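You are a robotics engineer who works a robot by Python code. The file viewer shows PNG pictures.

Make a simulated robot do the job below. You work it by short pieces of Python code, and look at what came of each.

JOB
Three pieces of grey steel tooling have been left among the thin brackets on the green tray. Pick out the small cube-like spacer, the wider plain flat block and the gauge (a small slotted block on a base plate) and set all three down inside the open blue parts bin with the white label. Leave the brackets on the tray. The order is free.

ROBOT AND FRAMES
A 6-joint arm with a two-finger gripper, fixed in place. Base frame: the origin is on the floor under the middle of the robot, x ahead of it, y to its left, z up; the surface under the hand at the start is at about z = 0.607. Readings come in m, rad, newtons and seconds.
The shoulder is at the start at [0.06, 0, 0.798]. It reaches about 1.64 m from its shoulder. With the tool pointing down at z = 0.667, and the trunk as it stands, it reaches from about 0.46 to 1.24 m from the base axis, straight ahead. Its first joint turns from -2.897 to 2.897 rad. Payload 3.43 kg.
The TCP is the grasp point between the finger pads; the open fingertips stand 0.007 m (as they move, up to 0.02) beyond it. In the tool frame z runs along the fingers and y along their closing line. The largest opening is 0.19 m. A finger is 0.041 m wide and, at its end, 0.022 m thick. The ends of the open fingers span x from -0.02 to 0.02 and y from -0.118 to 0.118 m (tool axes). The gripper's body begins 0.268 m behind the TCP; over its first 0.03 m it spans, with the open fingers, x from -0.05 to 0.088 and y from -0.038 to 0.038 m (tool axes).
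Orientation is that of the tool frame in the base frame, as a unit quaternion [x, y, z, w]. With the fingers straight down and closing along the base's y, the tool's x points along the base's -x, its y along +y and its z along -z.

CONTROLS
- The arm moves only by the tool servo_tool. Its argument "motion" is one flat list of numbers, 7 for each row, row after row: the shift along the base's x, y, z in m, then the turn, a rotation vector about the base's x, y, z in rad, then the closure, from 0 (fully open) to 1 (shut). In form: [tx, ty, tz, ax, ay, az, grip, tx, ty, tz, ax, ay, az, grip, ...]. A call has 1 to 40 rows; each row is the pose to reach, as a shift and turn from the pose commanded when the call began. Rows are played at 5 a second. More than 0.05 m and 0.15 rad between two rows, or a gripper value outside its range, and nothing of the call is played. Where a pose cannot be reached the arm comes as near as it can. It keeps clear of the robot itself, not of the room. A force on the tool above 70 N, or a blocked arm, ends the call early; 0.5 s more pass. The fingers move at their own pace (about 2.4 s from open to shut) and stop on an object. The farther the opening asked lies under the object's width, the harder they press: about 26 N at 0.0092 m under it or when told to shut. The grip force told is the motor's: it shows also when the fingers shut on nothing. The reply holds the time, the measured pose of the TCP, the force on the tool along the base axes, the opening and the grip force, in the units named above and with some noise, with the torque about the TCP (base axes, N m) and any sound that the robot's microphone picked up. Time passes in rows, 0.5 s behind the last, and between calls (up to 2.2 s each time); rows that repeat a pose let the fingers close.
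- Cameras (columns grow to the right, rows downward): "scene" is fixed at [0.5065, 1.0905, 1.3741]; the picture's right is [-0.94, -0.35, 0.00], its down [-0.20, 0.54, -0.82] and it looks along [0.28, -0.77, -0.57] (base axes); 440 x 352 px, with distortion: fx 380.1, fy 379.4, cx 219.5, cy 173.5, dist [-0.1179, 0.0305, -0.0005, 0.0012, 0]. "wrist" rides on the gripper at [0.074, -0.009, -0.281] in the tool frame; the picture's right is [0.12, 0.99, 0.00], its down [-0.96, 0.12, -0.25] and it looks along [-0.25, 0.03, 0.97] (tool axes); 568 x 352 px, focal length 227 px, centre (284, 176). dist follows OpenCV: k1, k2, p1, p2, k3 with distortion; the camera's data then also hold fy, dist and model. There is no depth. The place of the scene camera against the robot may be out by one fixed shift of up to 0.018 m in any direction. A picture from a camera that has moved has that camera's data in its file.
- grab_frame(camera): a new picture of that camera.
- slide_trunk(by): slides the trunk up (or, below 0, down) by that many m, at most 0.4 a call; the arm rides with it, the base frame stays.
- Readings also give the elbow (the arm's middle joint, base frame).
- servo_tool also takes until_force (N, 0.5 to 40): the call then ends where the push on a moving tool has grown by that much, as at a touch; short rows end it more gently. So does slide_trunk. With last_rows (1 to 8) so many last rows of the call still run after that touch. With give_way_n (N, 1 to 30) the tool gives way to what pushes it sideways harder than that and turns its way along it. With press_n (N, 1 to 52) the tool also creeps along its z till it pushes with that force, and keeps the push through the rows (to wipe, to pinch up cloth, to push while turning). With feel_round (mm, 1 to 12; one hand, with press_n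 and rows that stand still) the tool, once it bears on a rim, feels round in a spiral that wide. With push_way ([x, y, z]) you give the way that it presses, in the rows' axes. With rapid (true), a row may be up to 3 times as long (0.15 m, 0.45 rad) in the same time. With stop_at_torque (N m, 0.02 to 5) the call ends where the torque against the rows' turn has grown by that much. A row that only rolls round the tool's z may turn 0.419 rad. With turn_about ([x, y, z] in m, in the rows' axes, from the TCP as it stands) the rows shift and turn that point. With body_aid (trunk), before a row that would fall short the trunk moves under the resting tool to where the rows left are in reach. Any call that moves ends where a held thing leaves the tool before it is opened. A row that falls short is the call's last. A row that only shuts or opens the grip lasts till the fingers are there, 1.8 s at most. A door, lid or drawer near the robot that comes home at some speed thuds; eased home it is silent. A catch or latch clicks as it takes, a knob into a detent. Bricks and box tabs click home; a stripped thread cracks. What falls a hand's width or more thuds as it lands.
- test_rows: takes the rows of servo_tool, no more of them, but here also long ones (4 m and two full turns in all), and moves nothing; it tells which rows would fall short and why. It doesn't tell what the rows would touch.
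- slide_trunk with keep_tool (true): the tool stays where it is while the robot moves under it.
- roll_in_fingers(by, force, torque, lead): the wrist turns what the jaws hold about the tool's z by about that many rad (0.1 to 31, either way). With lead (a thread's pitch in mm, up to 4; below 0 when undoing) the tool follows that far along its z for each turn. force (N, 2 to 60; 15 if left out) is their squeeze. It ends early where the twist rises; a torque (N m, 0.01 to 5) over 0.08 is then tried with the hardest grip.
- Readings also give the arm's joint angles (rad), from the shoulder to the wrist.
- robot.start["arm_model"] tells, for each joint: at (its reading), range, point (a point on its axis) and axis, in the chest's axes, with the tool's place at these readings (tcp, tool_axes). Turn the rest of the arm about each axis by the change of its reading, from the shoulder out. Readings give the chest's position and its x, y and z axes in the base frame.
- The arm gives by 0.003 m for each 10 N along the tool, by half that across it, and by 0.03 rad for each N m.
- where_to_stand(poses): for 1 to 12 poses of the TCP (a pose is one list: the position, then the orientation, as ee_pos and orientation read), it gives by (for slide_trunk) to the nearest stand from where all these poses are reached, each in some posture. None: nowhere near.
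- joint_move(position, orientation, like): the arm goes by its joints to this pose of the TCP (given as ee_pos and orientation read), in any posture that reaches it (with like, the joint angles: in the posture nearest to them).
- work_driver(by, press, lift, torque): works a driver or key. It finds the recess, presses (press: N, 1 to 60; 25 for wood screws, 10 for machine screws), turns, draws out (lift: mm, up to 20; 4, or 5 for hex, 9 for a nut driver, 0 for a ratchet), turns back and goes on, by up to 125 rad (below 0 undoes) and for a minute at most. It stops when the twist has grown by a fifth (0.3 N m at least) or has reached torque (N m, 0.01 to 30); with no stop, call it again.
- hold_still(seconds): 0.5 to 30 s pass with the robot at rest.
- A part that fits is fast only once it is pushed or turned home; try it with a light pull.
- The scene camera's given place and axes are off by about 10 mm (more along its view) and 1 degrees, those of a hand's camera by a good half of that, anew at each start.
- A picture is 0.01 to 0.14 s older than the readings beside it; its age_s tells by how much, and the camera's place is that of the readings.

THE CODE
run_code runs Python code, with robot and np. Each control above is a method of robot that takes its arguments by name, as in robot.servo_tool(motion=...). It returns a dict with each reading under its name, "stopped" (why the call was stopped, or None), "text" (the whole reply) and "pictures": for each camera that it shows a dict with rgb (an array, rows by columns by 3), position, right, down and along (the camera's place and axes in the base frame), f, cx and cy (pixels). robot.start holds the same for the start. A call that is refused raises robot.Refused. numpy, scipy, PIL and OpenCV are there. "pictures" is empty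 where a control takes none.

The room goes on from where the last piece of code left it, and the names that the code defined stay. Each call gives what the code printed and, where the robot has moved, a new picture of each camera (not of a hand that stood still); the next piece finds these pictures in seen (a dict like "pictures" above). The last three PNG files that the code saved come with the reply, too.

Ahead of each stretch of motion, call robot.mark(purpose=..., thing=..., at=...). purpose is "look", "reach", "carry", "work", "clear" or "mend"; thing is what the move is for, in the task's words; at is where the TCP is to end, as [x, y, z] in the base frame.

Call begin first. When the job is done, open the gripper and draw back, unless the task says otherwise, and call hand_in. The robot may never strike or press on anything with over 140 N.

Request:
begin()

```text
The code runs in /workdir/runs/start0.
time: 0.0
ee_pos: [0.8, 0.2884, 1.1268]
orientation: [-0.001, 1.0, 0.001, -0.001]
wrist_force: [0.4, 0.6, 0.8]
torque: [0.0, -0.01, 0.0]
grip_width: 0.1898
finger_force: 0.0
joint angles: [-0.394, 0.361, 0.0, 1.121, -0.01, 1.663, 0.391]
elbow: [0.3287, 0.1121, 1.4416]
trunk travel left (down, up): [-0.173, 0.067]
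chest position: [0.0005, -0.01, 0.7997]
chest axes: [[1.0, 0.0, -0.0001], [0.0, 0.9999, 0.0127], [0.0001, -0.0127, 0.9999]]
at 0 s; pictures: scene, wrist
```

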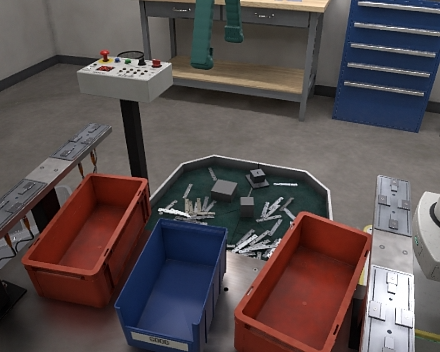

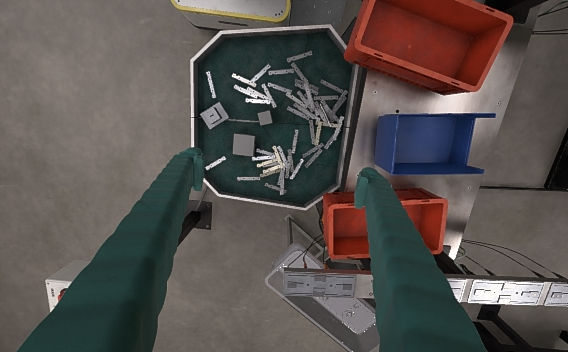

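```python
from PIL import Image
import cv2
s=robot.start
for k,v in s.items():
    if k not in('pictures',): print(k,v)
for c,p in s['pictures'].items():
    print(c,{k:v for k,v in p.items() if k!='rgb'})
def crop(p,box,sc,name):
    im=Image.fromarray(p['rgb'] if isinstance(p,dict) else p).crop(box)
    im.resize((im.width*sc,im.height*sc),Image.BICUBIC).save(name)
crop(s['pictures']['scene'],(100,140,340,352),5,'a.png')
crop(s['pictures']['wrist'],(180,10,360,220),5,'b.png')
```

```text
stopped None
text time: 0.0
ee_pos: [0.8, 0.2884, 1.1268]
orientation: [-0.001, 1.0, 0.001, -0.001]
wrist_force: [0.4, 0.6, 0.8]
torque: [0.0, -0.01, 0.0]
grip_width: 0.1898
finger_force: 0.0
joint angles: [-0.394, 0.361, 0.0, 1.121, -0.01, 1.663, 0.391]
elbow: [0.3287, 0.1121, 1.4416]
trunk travel left (down, up): [-0.173, 0.067]
chest position: [0.0005, -0.01, 0.7997]
chest axes: [[1.0, 0.0, -0.0001], [0.0, 0.9999, 0.0127], [0.0001, -0.0127, 0.9999]]
time 0.0
ee_pos [0.8, 0.2884, 1.1268]
orientation [-0.001, 1.0, 0.001, -0.001]
wrist_force [0.4, 0.6, 0.8]
torque [0.0, -0.01, 0.0]
grip_width 0.1898
finger_force 0.0
joint angles [-0.394, 0.361, 0.0, 1.121, -0.01, 1.663, 0.391]
elbow [0.3287, 0.1121, 1.4416]
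trunk travel left (down, up) [-0.173, 0.067]
chest position [0.0005, -0.01, 0.7997]
chest axes [[1.0, 0.0, -0.0001], [0.0, 0.9999, 0.0127], [0.0001, -0.0127, 0.9999]]
arm_model {'at': [-0.3941, 0.36128, 0.0, 1.12102, -0.01082, 1.66295, 0.39113], 'range': [[-2.86234, 2.86234], [-1.46608, 2.05949], [0.0, 0.0], [0.03491, 2.56563], [-2.86234, 2.86234], [-2.00713, 2.00713], [-3.00197, 3.00197]], 'point': [[0.06, 0.0074, -0.2163], [0.0599, 0.0101, -0.002], [0.1292, 0.0414, 0.1962], [0.3319, 0.1314, 0.6417], [0.4788, 0.1932, 0.7028], [0.7993, 0.3269, 0.7319], [0.7994, 0.3252, 0.662]], 'axis': [[0.0001, -0.0127, -0.9999], [-0.3839, 0.9233, -0.0117], [0.0, 0.0, 0.0], [-0.3839, 0.9233, -0.0117], [0.9197, 0.3835, 0.0836], [-0.383, 0.9235, -0.0225], [0.0009, -0.024, -0.9997]], 'slides': [False, False, False, False, False, False, False], 'tcp': [0.7997, 0.3169, 0.3171], 'tool_axes': [[-1.0, -0.0019, -0.0008], [-0.0019, 0.9997, -0.024], [0.0009, -0.024, -0.9997]]}
scene {'position': array([0.5065, 1.0905, 1.3741]), 'right': array([-0.9385, -0.3453,  0.    ]), 'down': array([-0.1983,  0.539 , -0.8186]), 'along': array([ 0.2826, -0.7683, -0.5743]), 'f': 380.1, 'cx': 219.5, 'cy': 173.5, 'fy': 379.4, 'dist': array([-0.1179,  0.0305, -0.0005,  0.0012,  0.    ]), 'model': 'radial', 'age_s': 0.081}
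wrist {'position': array([0.7268, 0.2792, 1.4061]), 'right': array([-0.1205,  0.9928,  0.0018]), 'down': array([0.962 , 0.1163, 0.2469]), 'along': array([ 0.2449,  0.0315, -0.9691]), 'f': 226.9, 'cx': 284.0, 'cy': 176.0, 'age_s': 0.048}
at 0 s; pictures: a.png, b.png
```

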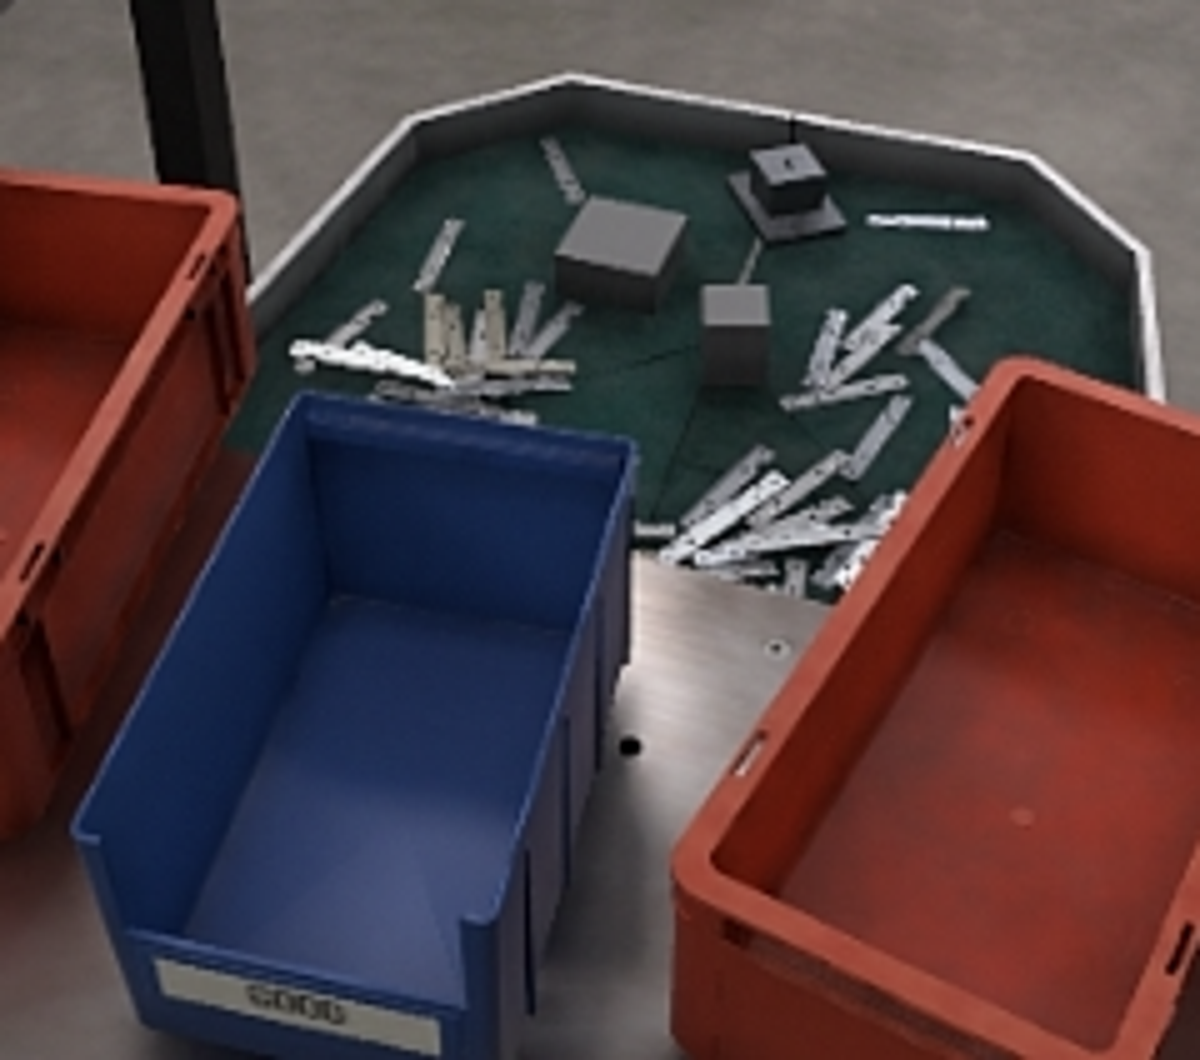

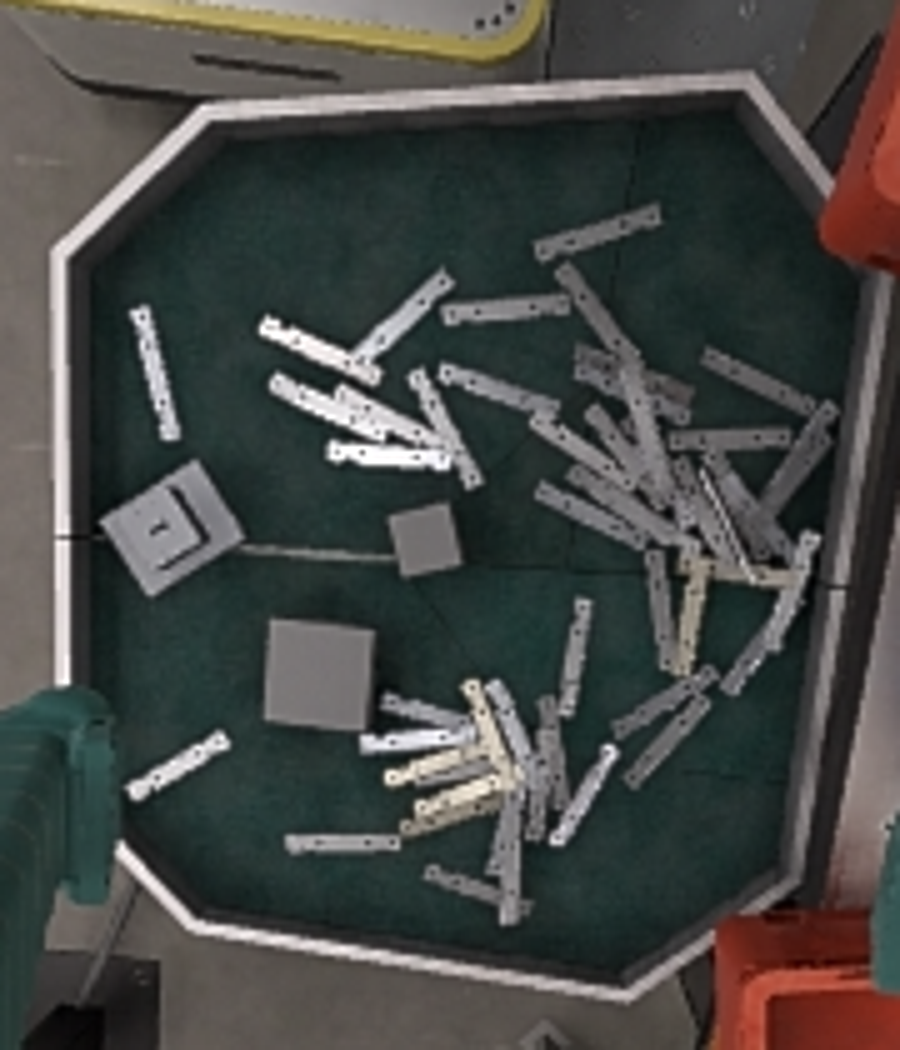

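```python
def grab(cam,n=6):
    fs=[robot.grab_frame(camera=cam)['pictures'][cam] for _ in range(n)]
    p=dict(fs[-1]); p['rgb']=np.clip(np.mean([f['rgb'].astype(float) for f in fs],0),0,255).astype(np.uint8)
    return p
S0=grab('scene');W0=grab('wrist')
def crop(p,box,sc,name,gamma=1.0,grid=10,pts=None):
    a=p['rgb'] if isinstance(p,dict) else p
    a=(255*(a/255.)**gamma).astype(np.uint8)
    im=Image.fromarray(a).crop(box)
    im=im.resize((im.width*sc,im.height*sc),Image.BICUBIC)
    from PIL import ImageDraw
    d=ImageDraw.Draw(im)
    if grid:
        for u in range((box[0]//grid+1)*grid,box[2],grid):
            x=(u-box[0]+.5)*sc; d.line([x,0,x,8],fill='yellow'); d.text((x-8,10),str(u),fill='yellow')
        for v in range((box[1]//grid+1)*grid,box[3],grid):
            y=(v-box[1]+.5)*sc; d.line([0,y,8,y],fill='yellow'); d.text((10,y-5),str(v),fill='yellow')
    if pts is not None:
        for poly in pts:
            q=[((u-box[0]+.5)*sc,(v-box[1]+.5)*sc) for u,v in poly]
            if len(q)==1: x,y=q[0]; d.ellipse([x-3,y-3,x+3,y+3],outline='red')
            else: d.line(q,fill='red',width=1)
    im.save(name)
crop(S0,(200,155,280,225),14,'a.png',.7)
crop(W0,(195,95,285,165),13,'b.png',.8)
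crop(W0,(350,90,520,200),7,'c.png',.7)
```

```text
at 0 s; pictures: a.png, b.png, c.png
```

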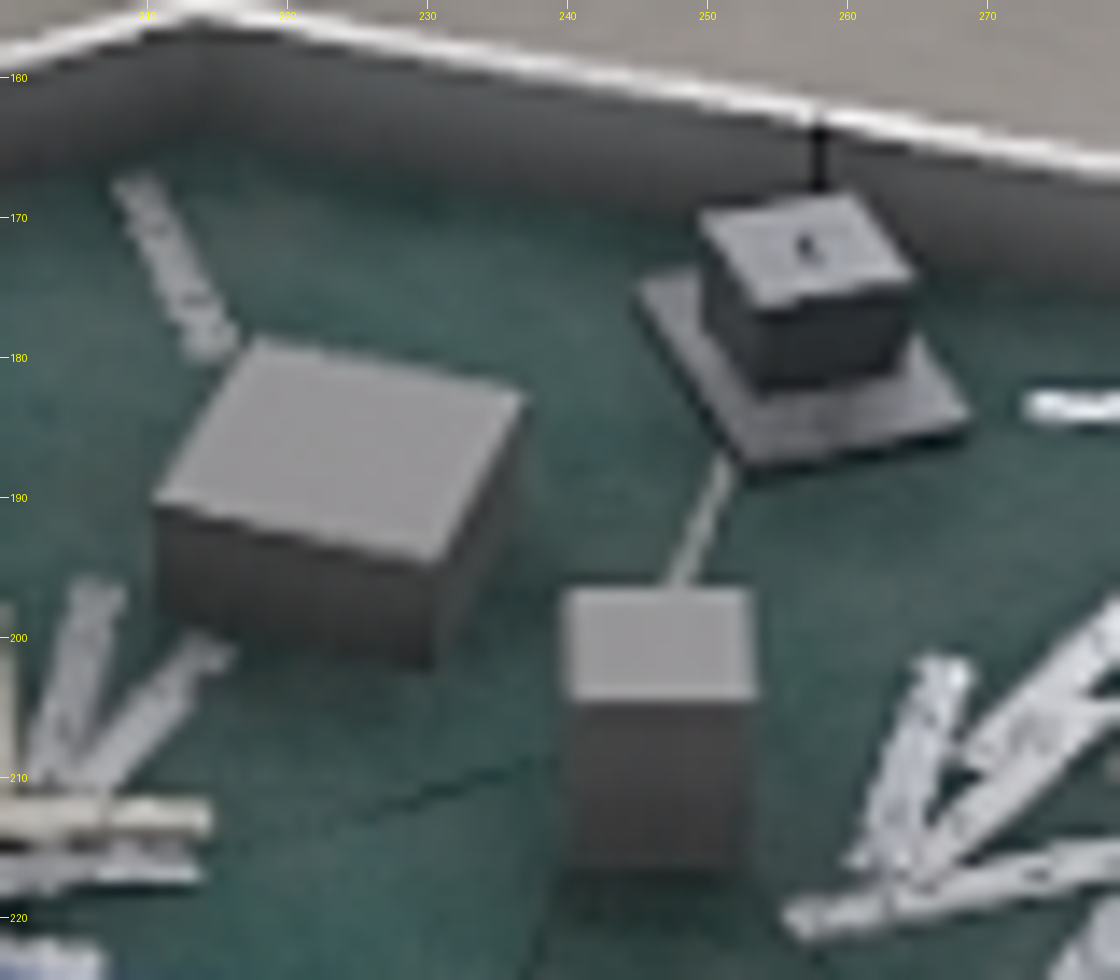

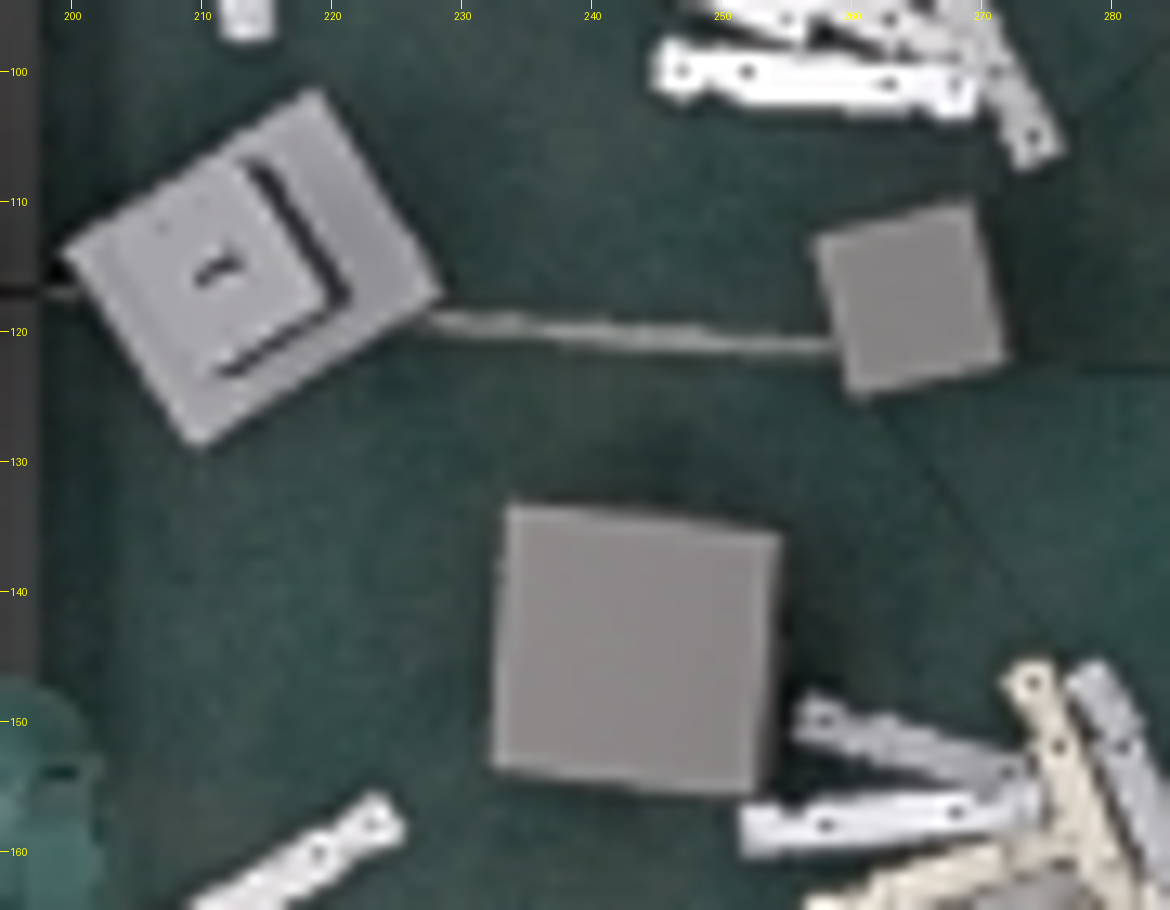

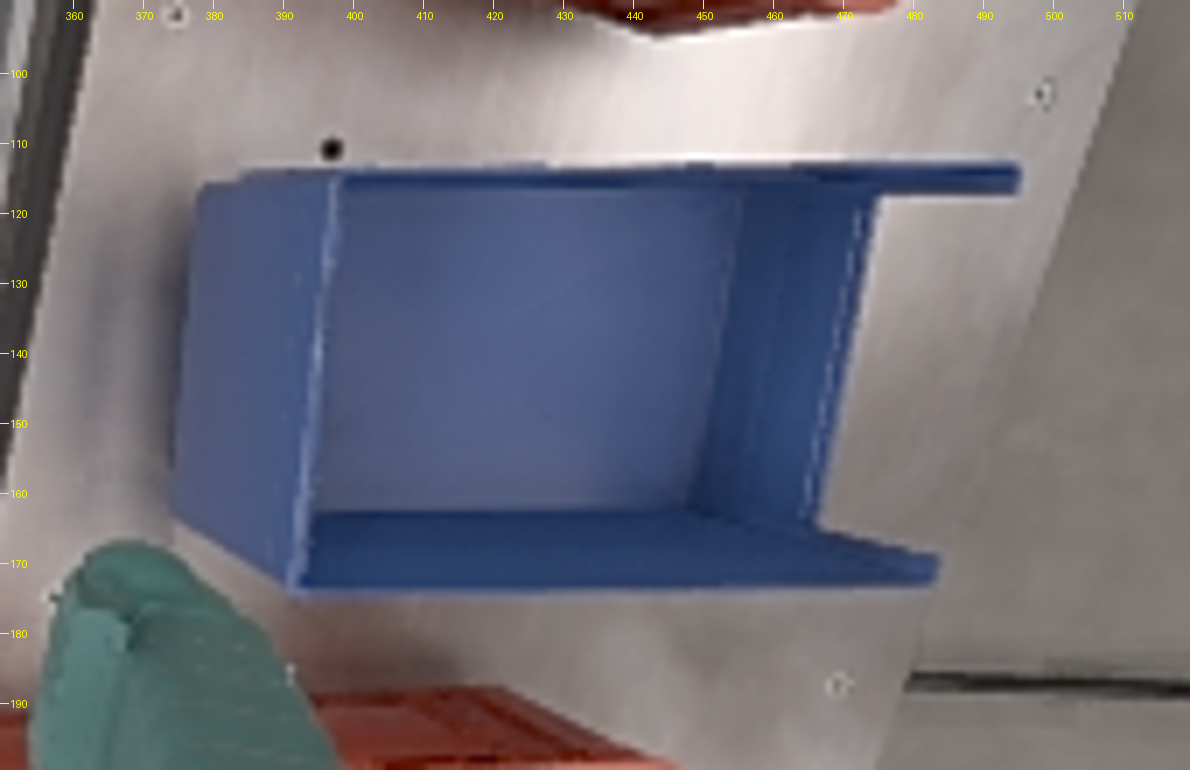

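```python
def ray(p,uv):
    u,v=uv
    if 'dist' in p:
        K=np.array([[p['f'],0,p['cx']],[0,p.get('fy',p['f']),p['cy']],[0,0,1]])
        x,y=cv2.undistortPoints(np.array([[[u,v]]],float),K,np.array(p['dist']))[0,0]
    else: x,y=(u-p['cx'])/p['f'],(v-p['cy'])/p['f']
    d=x*np.array(p['right'])+y*np.array(p['down'])+np.array(p['along'])
    return np.array(p['position'],float),d/np.linalg.norm(d)
def proj(p,X):
    d=np.array(X)-p['position']; x,y=d@p['right']/(d@p['along']),d@p['down']/(d@p['along'])
    if 'dist' in p:
        k1,k2,p1,p2,k3=p['dist']; r=x*x+y*y; g=1+k1*r+k2*r*r+k3*r**3
        x,y=x*g+2*p1*x*y+p2*(r+2*x*x),y*g+p1*(r+2*y*y)+2*p2*x*y
    return np.array([p['f']*x+p['cx'],p.get('fy',p['f'])*y+p['cy']])
def tri(*obs):
    A=np.zeros((3,3));b=np.zeros(3);rs=[ray(p,uv) for p,uv in obs]
    for o,d in rs:
        M=np.eye(3)-np.outer(d,d);A+=M;b+=M@o
    X=np.linalg.solve(A,b)
    return X,[round(np.linalg.norm(np.cross(X-o,d)),4) for o,d in rs]
def onz(p,uv,z):
    o,d=ray(p,uv);return o+d*(z-o[2])/d[2]
def px(box,sc,x,y): return (box[0]+x/sc-.5,box[1]+y/sc-.5)
np.set_printoptions(precision=4,suppress=True)
sa=lambda x,y:px((200,155),14,x,y); wb=lambda x,y:px((195,95),13,x,y); wc=lambda x,y:px((350,90),7,x,y)
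# wrist picture: right=+y, down=+x ; scene: right=-x, down=+y
pairs={'cube -x-y':(sa(750,590),wb(812,238)),'cube -x+y':(sa(757,699),wb(972,202)),'cube +x+y':(sa(571,699),wb(1008,360)),'cube +x-y':(sa(565,590),wb(850,399)),
'blk -x-y':(sa(527,395),wb(508,503)),'blk -x+y':(sa(435,563),wb(781,535)),'blk +x+y':(sa(154,499),wb(755,797)),'blk +x-y':(sa(255,338),wb(492,769)),
'g slot':(sa(808,248),wb(218,268)),'plate +y':(sa(748,466),wb(443,295)),'plate -x':(sa(972,415),wb(317,87)),'plate +x':(sa(637,287),wb(195,450)),
'gtop +y':(sa(757,307),wb(328,300)),'gtop -x':(sa(915,275),wb(238,158)),'gtop +x':(sa(700,215),wb(210,375))}
for k,(a,b) in pairs.items(): print(k,*tri((S0,a),(W0,b)))
crop(S0,(105,205,245,352),7,'a.png',.6)
```

```text
cube -x-y [0.7233 0.1924 0.6428] [np.float64(0.003), np.float64(0.003)]
cube -x+y [0.7103 0.2313 0.6457] [np.float64(0.0033), np.float64(0.0033)]
cube +x+y [0.7475 0.2443 0.645 ] [np.float64(0.0037), np.float64(0.0037)]
cube +x-y [0.7615 0.2055 0.6419] [np.float64(0.0033), np.float64(0.0033)]
blk -x-y [0.7989 0.1177 0.6252] [np.float64(0.0029), np.float64(0.0029)]
blk -x+y [0.798  0.1893 0.6276] [np.float64(0.0025), np.float64(0.0025)]
blk +x+y [0.8671 0.1882 0.6267] [np.float64(0.002), np.float64(0.002)]
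blk +x-y [0.8685 0.1177 0.6244] [np.float64(0.0021), np.float64(0.0021)]
g slot [0.7499 0.0424 0.6305] [np.float64(0.0042), np.float64(0.0042)]
plate +y [0.7498 0.0918 0.5985] [np.float64(0.0036), np.float64(0.0036)]
plate -x [0.7023 0.0574 0.6023] [np.float64(0.0045), np.float64(0.0045)]
plate +x [0.7978 0.0276 0.5971] [np.float64(0.0032), np.float64(0.0032)]
gtop +y [0.7546 0.0704 0.6303] [np.float64(0.0044), np.float64(0.0044)]
gtop -x [0.7222 0.0466 0.632 ] [np.float64(0.0039), np.float64(0.0039)]
gtop +x [0.7769 0.0426 0.6339] [np.float64(0.0047), np.float64(0.0047)]
at 0 s; pictures: a.png
```

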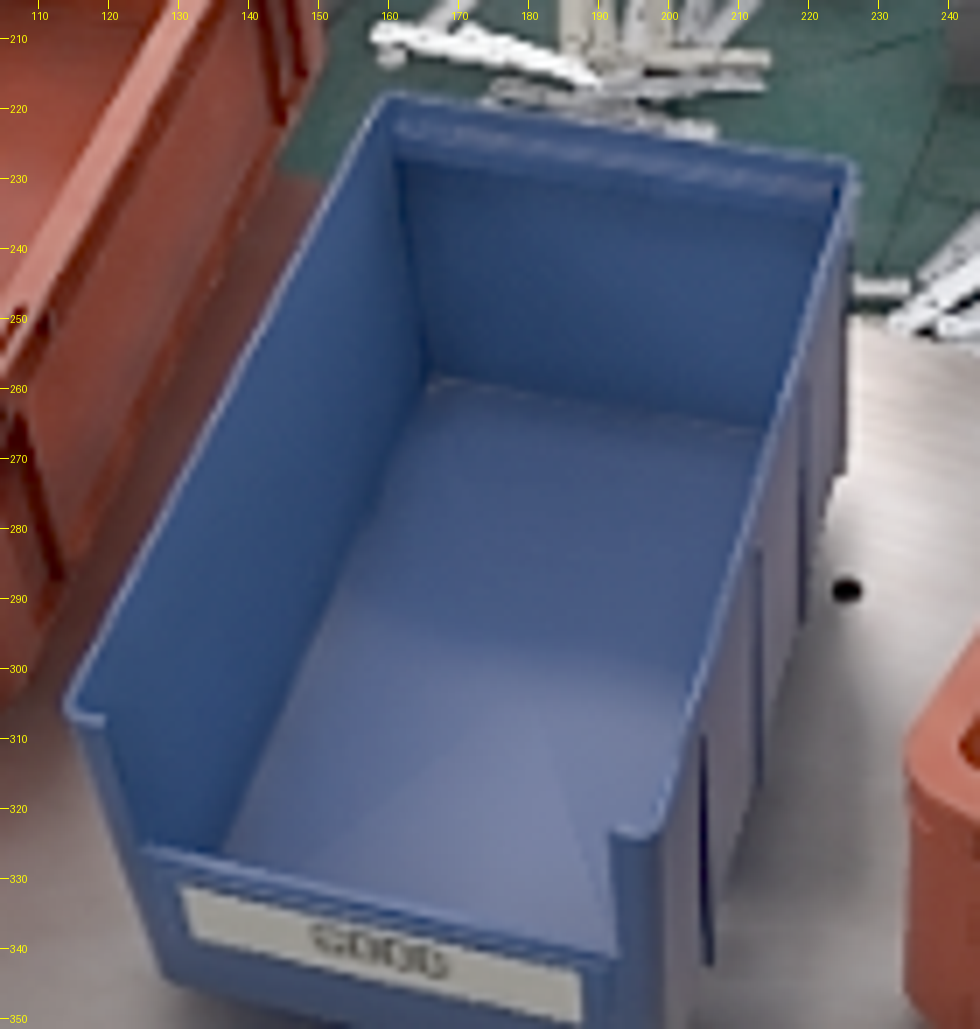

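```python
sb=lambda x,y:px((105,205),7,x,y)
pairs2={'rim -x-y':(sb(853,163),wc(335,173)),'rim +x-y':(sb(387,93),wc(292,592)),'rim -x+y':(sb(660,836),wc(1020,163)),'rim +x+y':(sb(64,713),wc(936,585)),
'hole':(sb(847,591),wc(332,149)),'lip +x':(sb(143,850),wc(818,528)),'lip -x':(sb(615,958),wc(880,195))}
for k,(a,b) in pairs2.items(): print(k,*tri((S0,a),(W0,b)))
for z in (.70,.71,.72,.73,.74):
    print(z,onz(S0,sb(430,377),z),onz(W0,wc(692,508),z),onz(W0,wc(742,192),z),onz(W0,wc(175,510),z),onz(W0,wc(200,187),z))
s5=lambda x,y:px((100,140),5,x,y); w5=lambda x,y:px((180,10),5,x,y)
for k,a,b in (('seam',sa(820,118),w5(63,537)),('c1',s5(1030,155),w5(59,255)),('c2',s5(1140,247),w5(207,113)),('c3',s5(410,120),w5(192,922))):
    print(k,*tri((S0,a),(W0,b)))
# heights from bottoms
for n,X,uv in (('cube',tri((S0,pairs['cube -x+y'][0]),(W0,pairs['cube -x+y'][1]))[0],sa(748,868)),('blk',tri((S0,pairs['blk -x+y'][0]),(W0,pairs['blk -x+y'][1]))[0],sa(432,668))):
    zs=np.arange(.55,.64,.0005); e=[np.linalg.norm(proj(S0,[X[0],X[1],z])-uv) for z in zs]; print(n,zs[np.argmin(e)],min(e))
for y in (-.106,.106): print(proj(S0,[.8,.2884+y,1.1198]),proj(W0,[.8,.2884+y,1.1198]))
crop(S0,(170,0,270,90),10,'a.png',.7)
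crop(W0,(150,120,420,260),4,'b.png',.7)
```

```text
rim -x-y [0.6871 0.5513 0.8397] [np.float64(0.0027), np.float64(0.0027)]
rim +x-y [0.8319 0.5712 0.839 ] [np.float64(0.0), np.float64(0.0)]
rim -x+y [0.6545 0.7798 0.8447] [np.float64(0.001), np.float64(0.001)]
rim +x+y [0.7995 0.8003 0.8448] [np.float64(0.0006), np.float64(0.0006)]
hole [0.6685 0.6064 0.7169] [np.float64(0.0025), np.float64(0.0025)]
lip +x [0.7898 0.7975 0.7892] [np.float64(0.0007), np.float64(0.0007)]
lip -x [0.666  0.7815 0.789 ] [np.float64(0.0024), np.float64(0.0024)]
0.7 [0.8363 0.5598 0.7   ] [0.7976 0.8133 0.7   ] [0.6607 0.7935 0.7   ] [0.8266 0.5812 0.7   ] [0.6868 0.561  0.7   ]
0.71 [0.8314 0.5677 0.71  ] [0.7966 0.8057 0.71  ] [0.6616 0.7862 0.71  ] [0.8252 0.5769 0.71  ] [0.6874 0.557  0.71  ]
0.72 [0.8265 0.5756 0.72  ] [0.7956 0.7982 0.72  ] [0.6626 0.7789 0.72  ] [0.8238 0.5726 0.72  ] [0.6879 0.553  0.72  ]
0.73 [0.8216 0.5835 0.73  ] [0.7946 0.7906 0.73  ] [0.6635 0.7716 0.73  ] [0.8224 0.5683 0.73  ] [0.6885 0.5491 0.73  ]
0.74 [0.8167 0.5913 0.74  ] [0.7936 0.783  0.74  ] [0.6644 0.7643 0.74  ] [0.821  0.5641 0.74  ] [0.6891 0.5451 0.74  ]
seam [ 0.7638 -0.022   0.6256] [np.float64(0.0047), np.float64(0.0047)]
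c1 [ 0.594  -0.0249  0.6324] [np.float64(0.0054), np.float64(0.0054)]
c2 [0.5074 0.0647 0.6396] [np.float64(0.0063), np.float64(0.0063)]
c3 [1.0224 0.0749 0.6235] [np.float64(0.0024), np.float64(0.0024)]
cube 0.5969999999999949 0.9224628567676447
blk 0.5969999999999949 0.8588640832475244
[234.9622  36.5623] [202.1609 167.0531]
[202.256   62.7331] [363.7045 185.9626]
at 0 s; pictures: a.png, b.png
```

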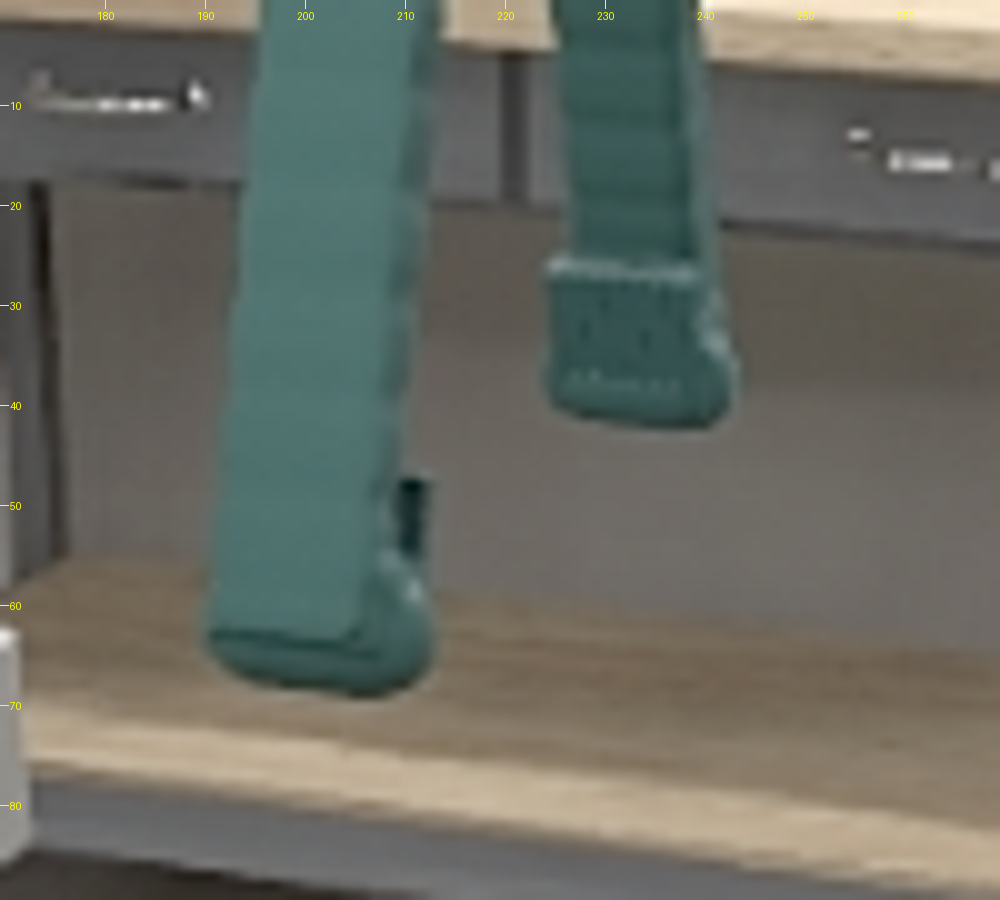

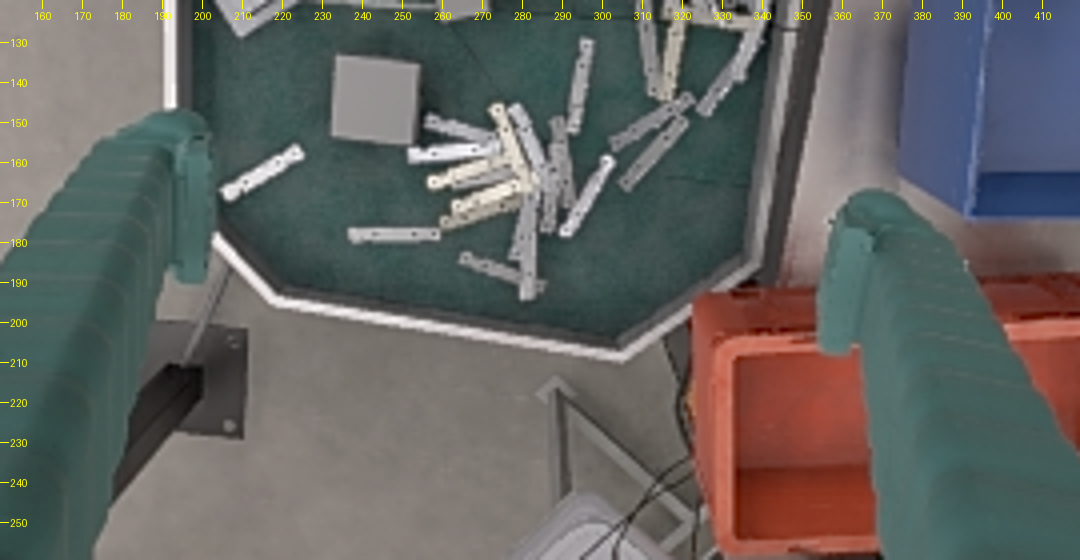

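```python
from scipy.spatial.transform import Rotation as Rot
from scipy.interpolate import CubicSpline, PchipInterpolator
print(tri((S0,(111,127)),(W0,(284,268))))
for z in(.85,.9,.95): print(z,onz(S0,(377,176),z),onz(S0,(410,181),z),onz(S0,(368,340),z))
print('panel',tri((S0,(173,64)),(W0,(46,279))),tri((S0,(148,81)),(W0,(78,261))))
R0=Rot.from_quat([0,1,0,0])
def Ryaw(d): return Rot.from_euler('z',d,degrees=True)*R0
cmd={'p':np.array(s['ee_pos']),'R':Rot.from_quat(s['orientation']),'g':0.0}
def gw(w): return float(np.clip(1-w/.19,0,1))
def rows_of(P,Rs,G):
    out=[]
    for p,R,g in zip(P,Rs,G):
        out+=list(np.array(p)-cmd['p'])+list((R*cmd['R'].inv()).as_rotvec())+[float(g)]
    return [float(x) for x in out]
def ease(n,a=.25):
    t=np.linspace(0,1,2001); v=np.minimum(1,np.minimum(t,1-t)/a); v=np.sin(v*np.pi/2)
    c=np.cumsum(v); c=(c-c[0])/(c[-1]-c[0]); return np.interp(np.arange(1,n+1)/n,t,c)
def sm(x,a,b):
    t=np.clip((np.array(x)-a)/(b-a),0,1); return t*t*(3-2*t)
def check(P,Rs):
    PP=np.vstack([cmd['p'],P]); RR=[cmd['R']]+list(Rs)
    return np.linalg.norm(np.diff(PP,axis=0),axis=1).max(), max((b*a.inv()).magnitude() for a,b in zip(RR,RR[1:]))
def play(P,Rs,G,**kw):
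    r=robot.servo_tool(motion=rows_of(P,Rs,G),**kw)
    if r['stopped']: cmd.update(p=np.array(r['ee_pos']),R=Rot.from_quat(r['orientation']),g=G[-1])
    else: cmd.update(p=np.array(P[-1]),R=Rs[-1],g=G[-1])
    print(r['text']); return r
n=15; e=ease(n); tgt=np.array([.833,.158,.73])
P=np.array([cmd['p']+(tgt-cmd['p'])*np.array([1-(1-t)**1.6,1-(1-t)**1.6,t]) for t in e]); Rs=[Ryaw(90*t) for t in e]; G=[gw(.11)*t for t in e]
print(check(P,Rs)); print(robot.test_rows(motion=rows_of(P,Rs,G))['text'])
print(robot.where_to_stand(poses=[[.833,.155,.625]+list(Ryaw(90).as_quat()),[.75,.04,.63]+list(Ryaw(36).as_quat()),[.735,.75,.74]+list(Ryaw(98).as_quat()),[.74,.7,.95]+list(Ryaw(8).as_quat())])['text'])
```

```text
(array([1.1082, 0.3264, 0.8831]), [np.float64(0.0006), np.float64(0.0006)])
0.85 [0.4026 0.2677 0.85  ] [0.3247 0.2613 0.85  ] [0.4019 0.7245 0.85  ]
0.9 [0.4125 0.3462 0.9   ] [0.342  0.3404 0.9   ] [0.4119 0.7594 0.9   ]
0.95 [0.4224 0.4247 0.95  ] [0.3594 0.4195 0.95  ] [0.4219 0.7944 0.95  ]
panel (array([ 1.2674, -0.3688,  0.8226]), [np.float64(0.0063), np.float64(0.0063)]) (array([ 1.3463, -0.371 ,  0.7133]), [np.float64(0.0485), np.float64(0.0485)])
(np.float64(0.03550483354076243), 0.1279708218004205)
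every row is in reach
by: 0.0
at 0 s; pictures: scene, wrist
```

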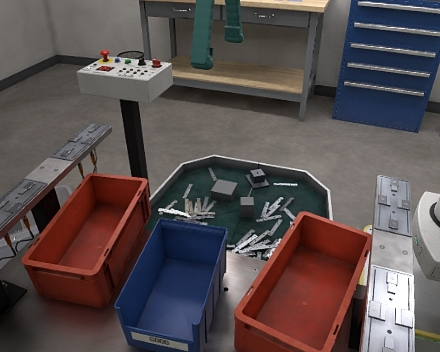

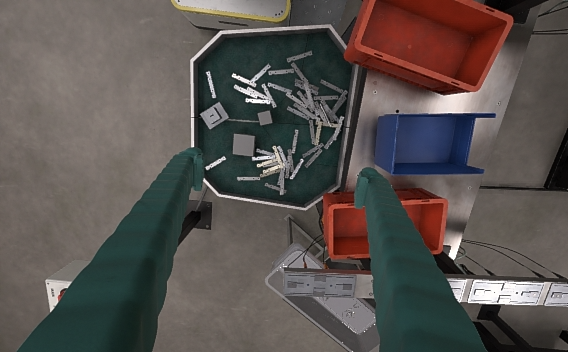

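```python
robot.mark(purpose='reach',thing='wider plain flat block',at=[.833,.155,.63])
r=play(P,Rs,G)
S1=grab('scene');W1=grab('wrist');r1=r
print({k:v for k,v in W1.items() if k!='rgb'})
crop(W1,(180,70,420,260),5,'a.png',.8)
crop(S1,(180,110,290,230),9,'b.png',.7)
```

```text
time: 4.2
ee_pos: [0.8322, 0.1595, 0.7286]
orientation: [-0.707, 0.708, -0.002, 0.001]
wrist_force: [0.5, -1.0, -1.4]
torque: [0.0, -0.02, -0.01]
grip_width: 0.111
finger_force: 0.1
joint angles: [-0.222, 0.456, 0.0, 1.768, -0.016, 0.918, -1.339]
elbow: [0.4033, 0.0787, 1.4131]
joints allow a turn about the tool's z of: [4.363, -1.571]
trunk travel left (down, up): [-0.173, 0.067]
chest position: [0.0005, -0.01, 0.7997]
chest axes: [[1.0, 0.0, -0.0001], [0.0, 0.9999, 0.0127], [0.0001, -0.0127, 0.9999]]
{'position': array([0.8403, 0.0842, 1.0086]), 'right': array([-0.9929, -0.1184, -0.0037]), 'down': array([-0.1157,  0.9617,  0.2483]), 'along': array([-0.0259,  0.247 , -0.9687]), 'f': 226.9, 'cx': 284.0, 'cy': 176.0, 'age_s': 0.047}
at 4 s; pictures: scene, wrist, a.png, b.png
```

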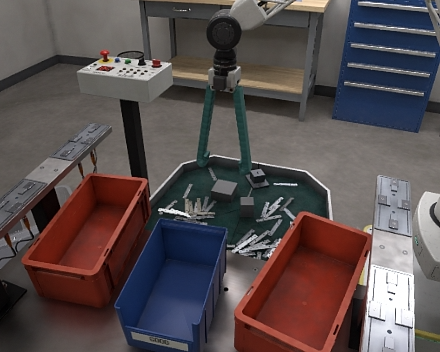

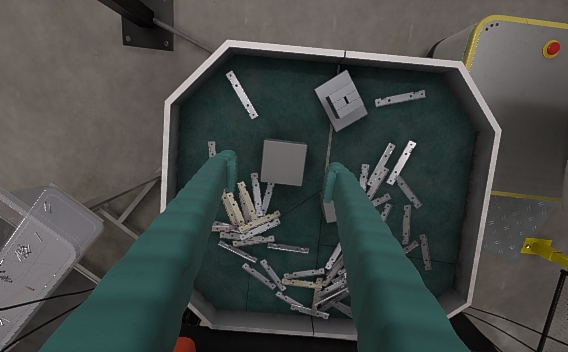

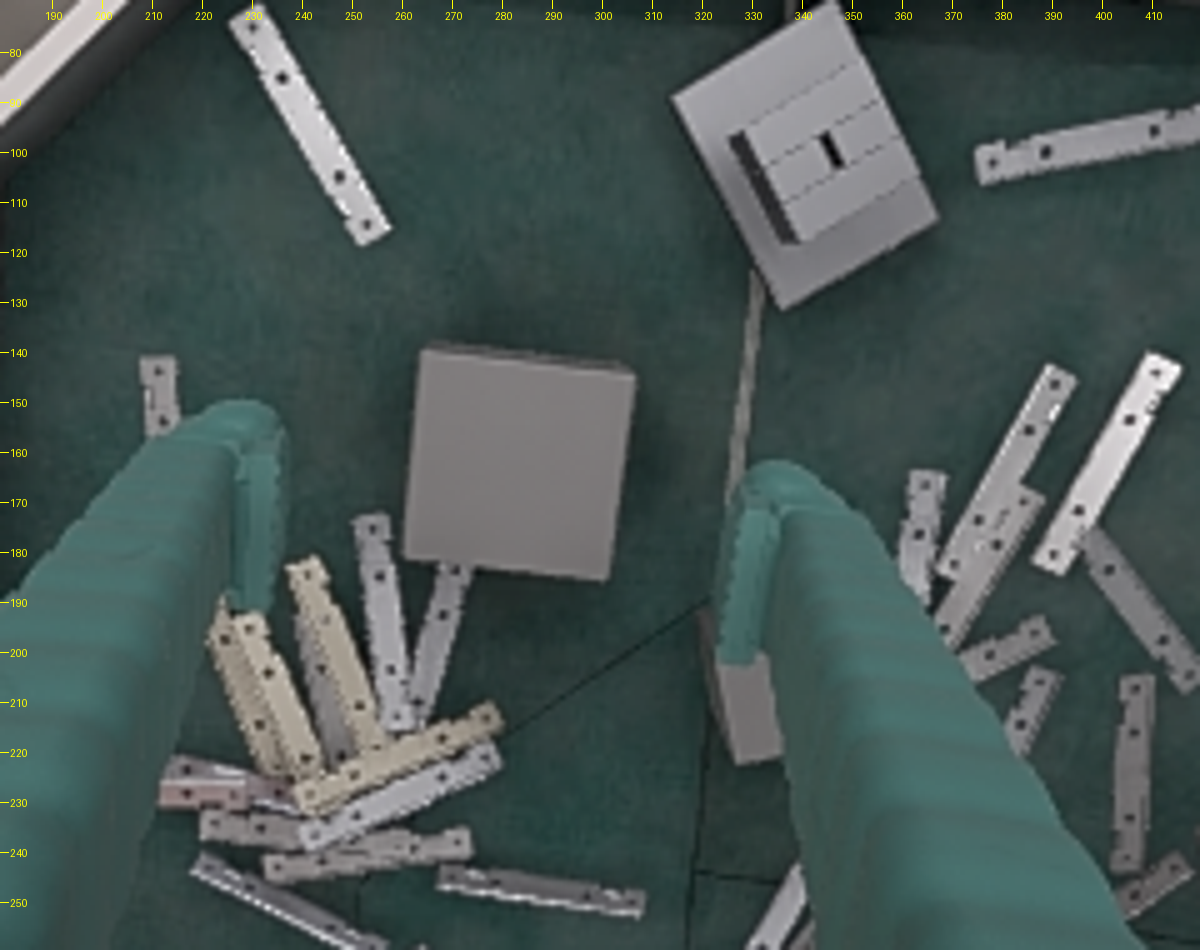

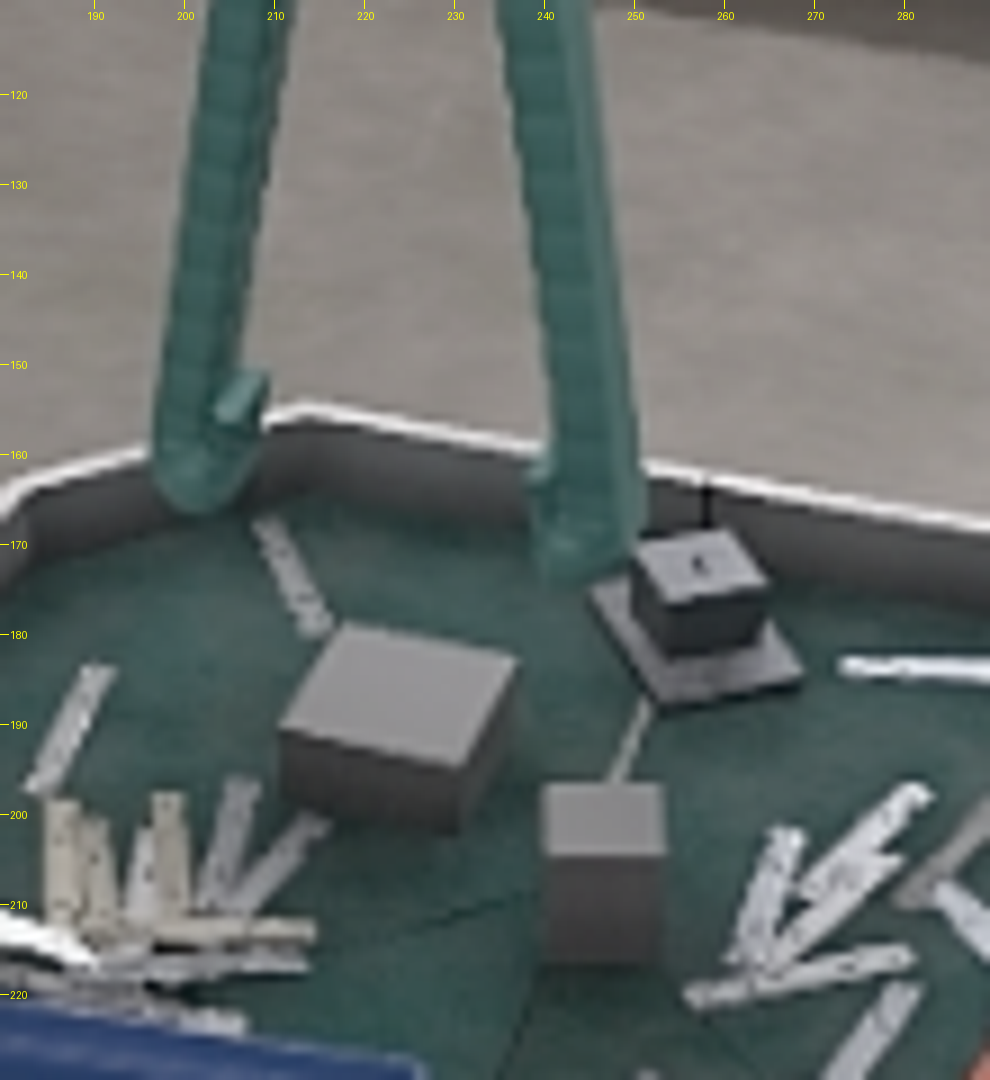

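```python
crop(W1,(150,25,520,345),4,'a.png',.8,20)
crop(W0,(180,15,365,215),7,'b.png',.8)
crop(W1,(210,130,350,215),9,'c.png',.7)
```

```text
at 4 s; pictures: a.png, b.png, c.png
```

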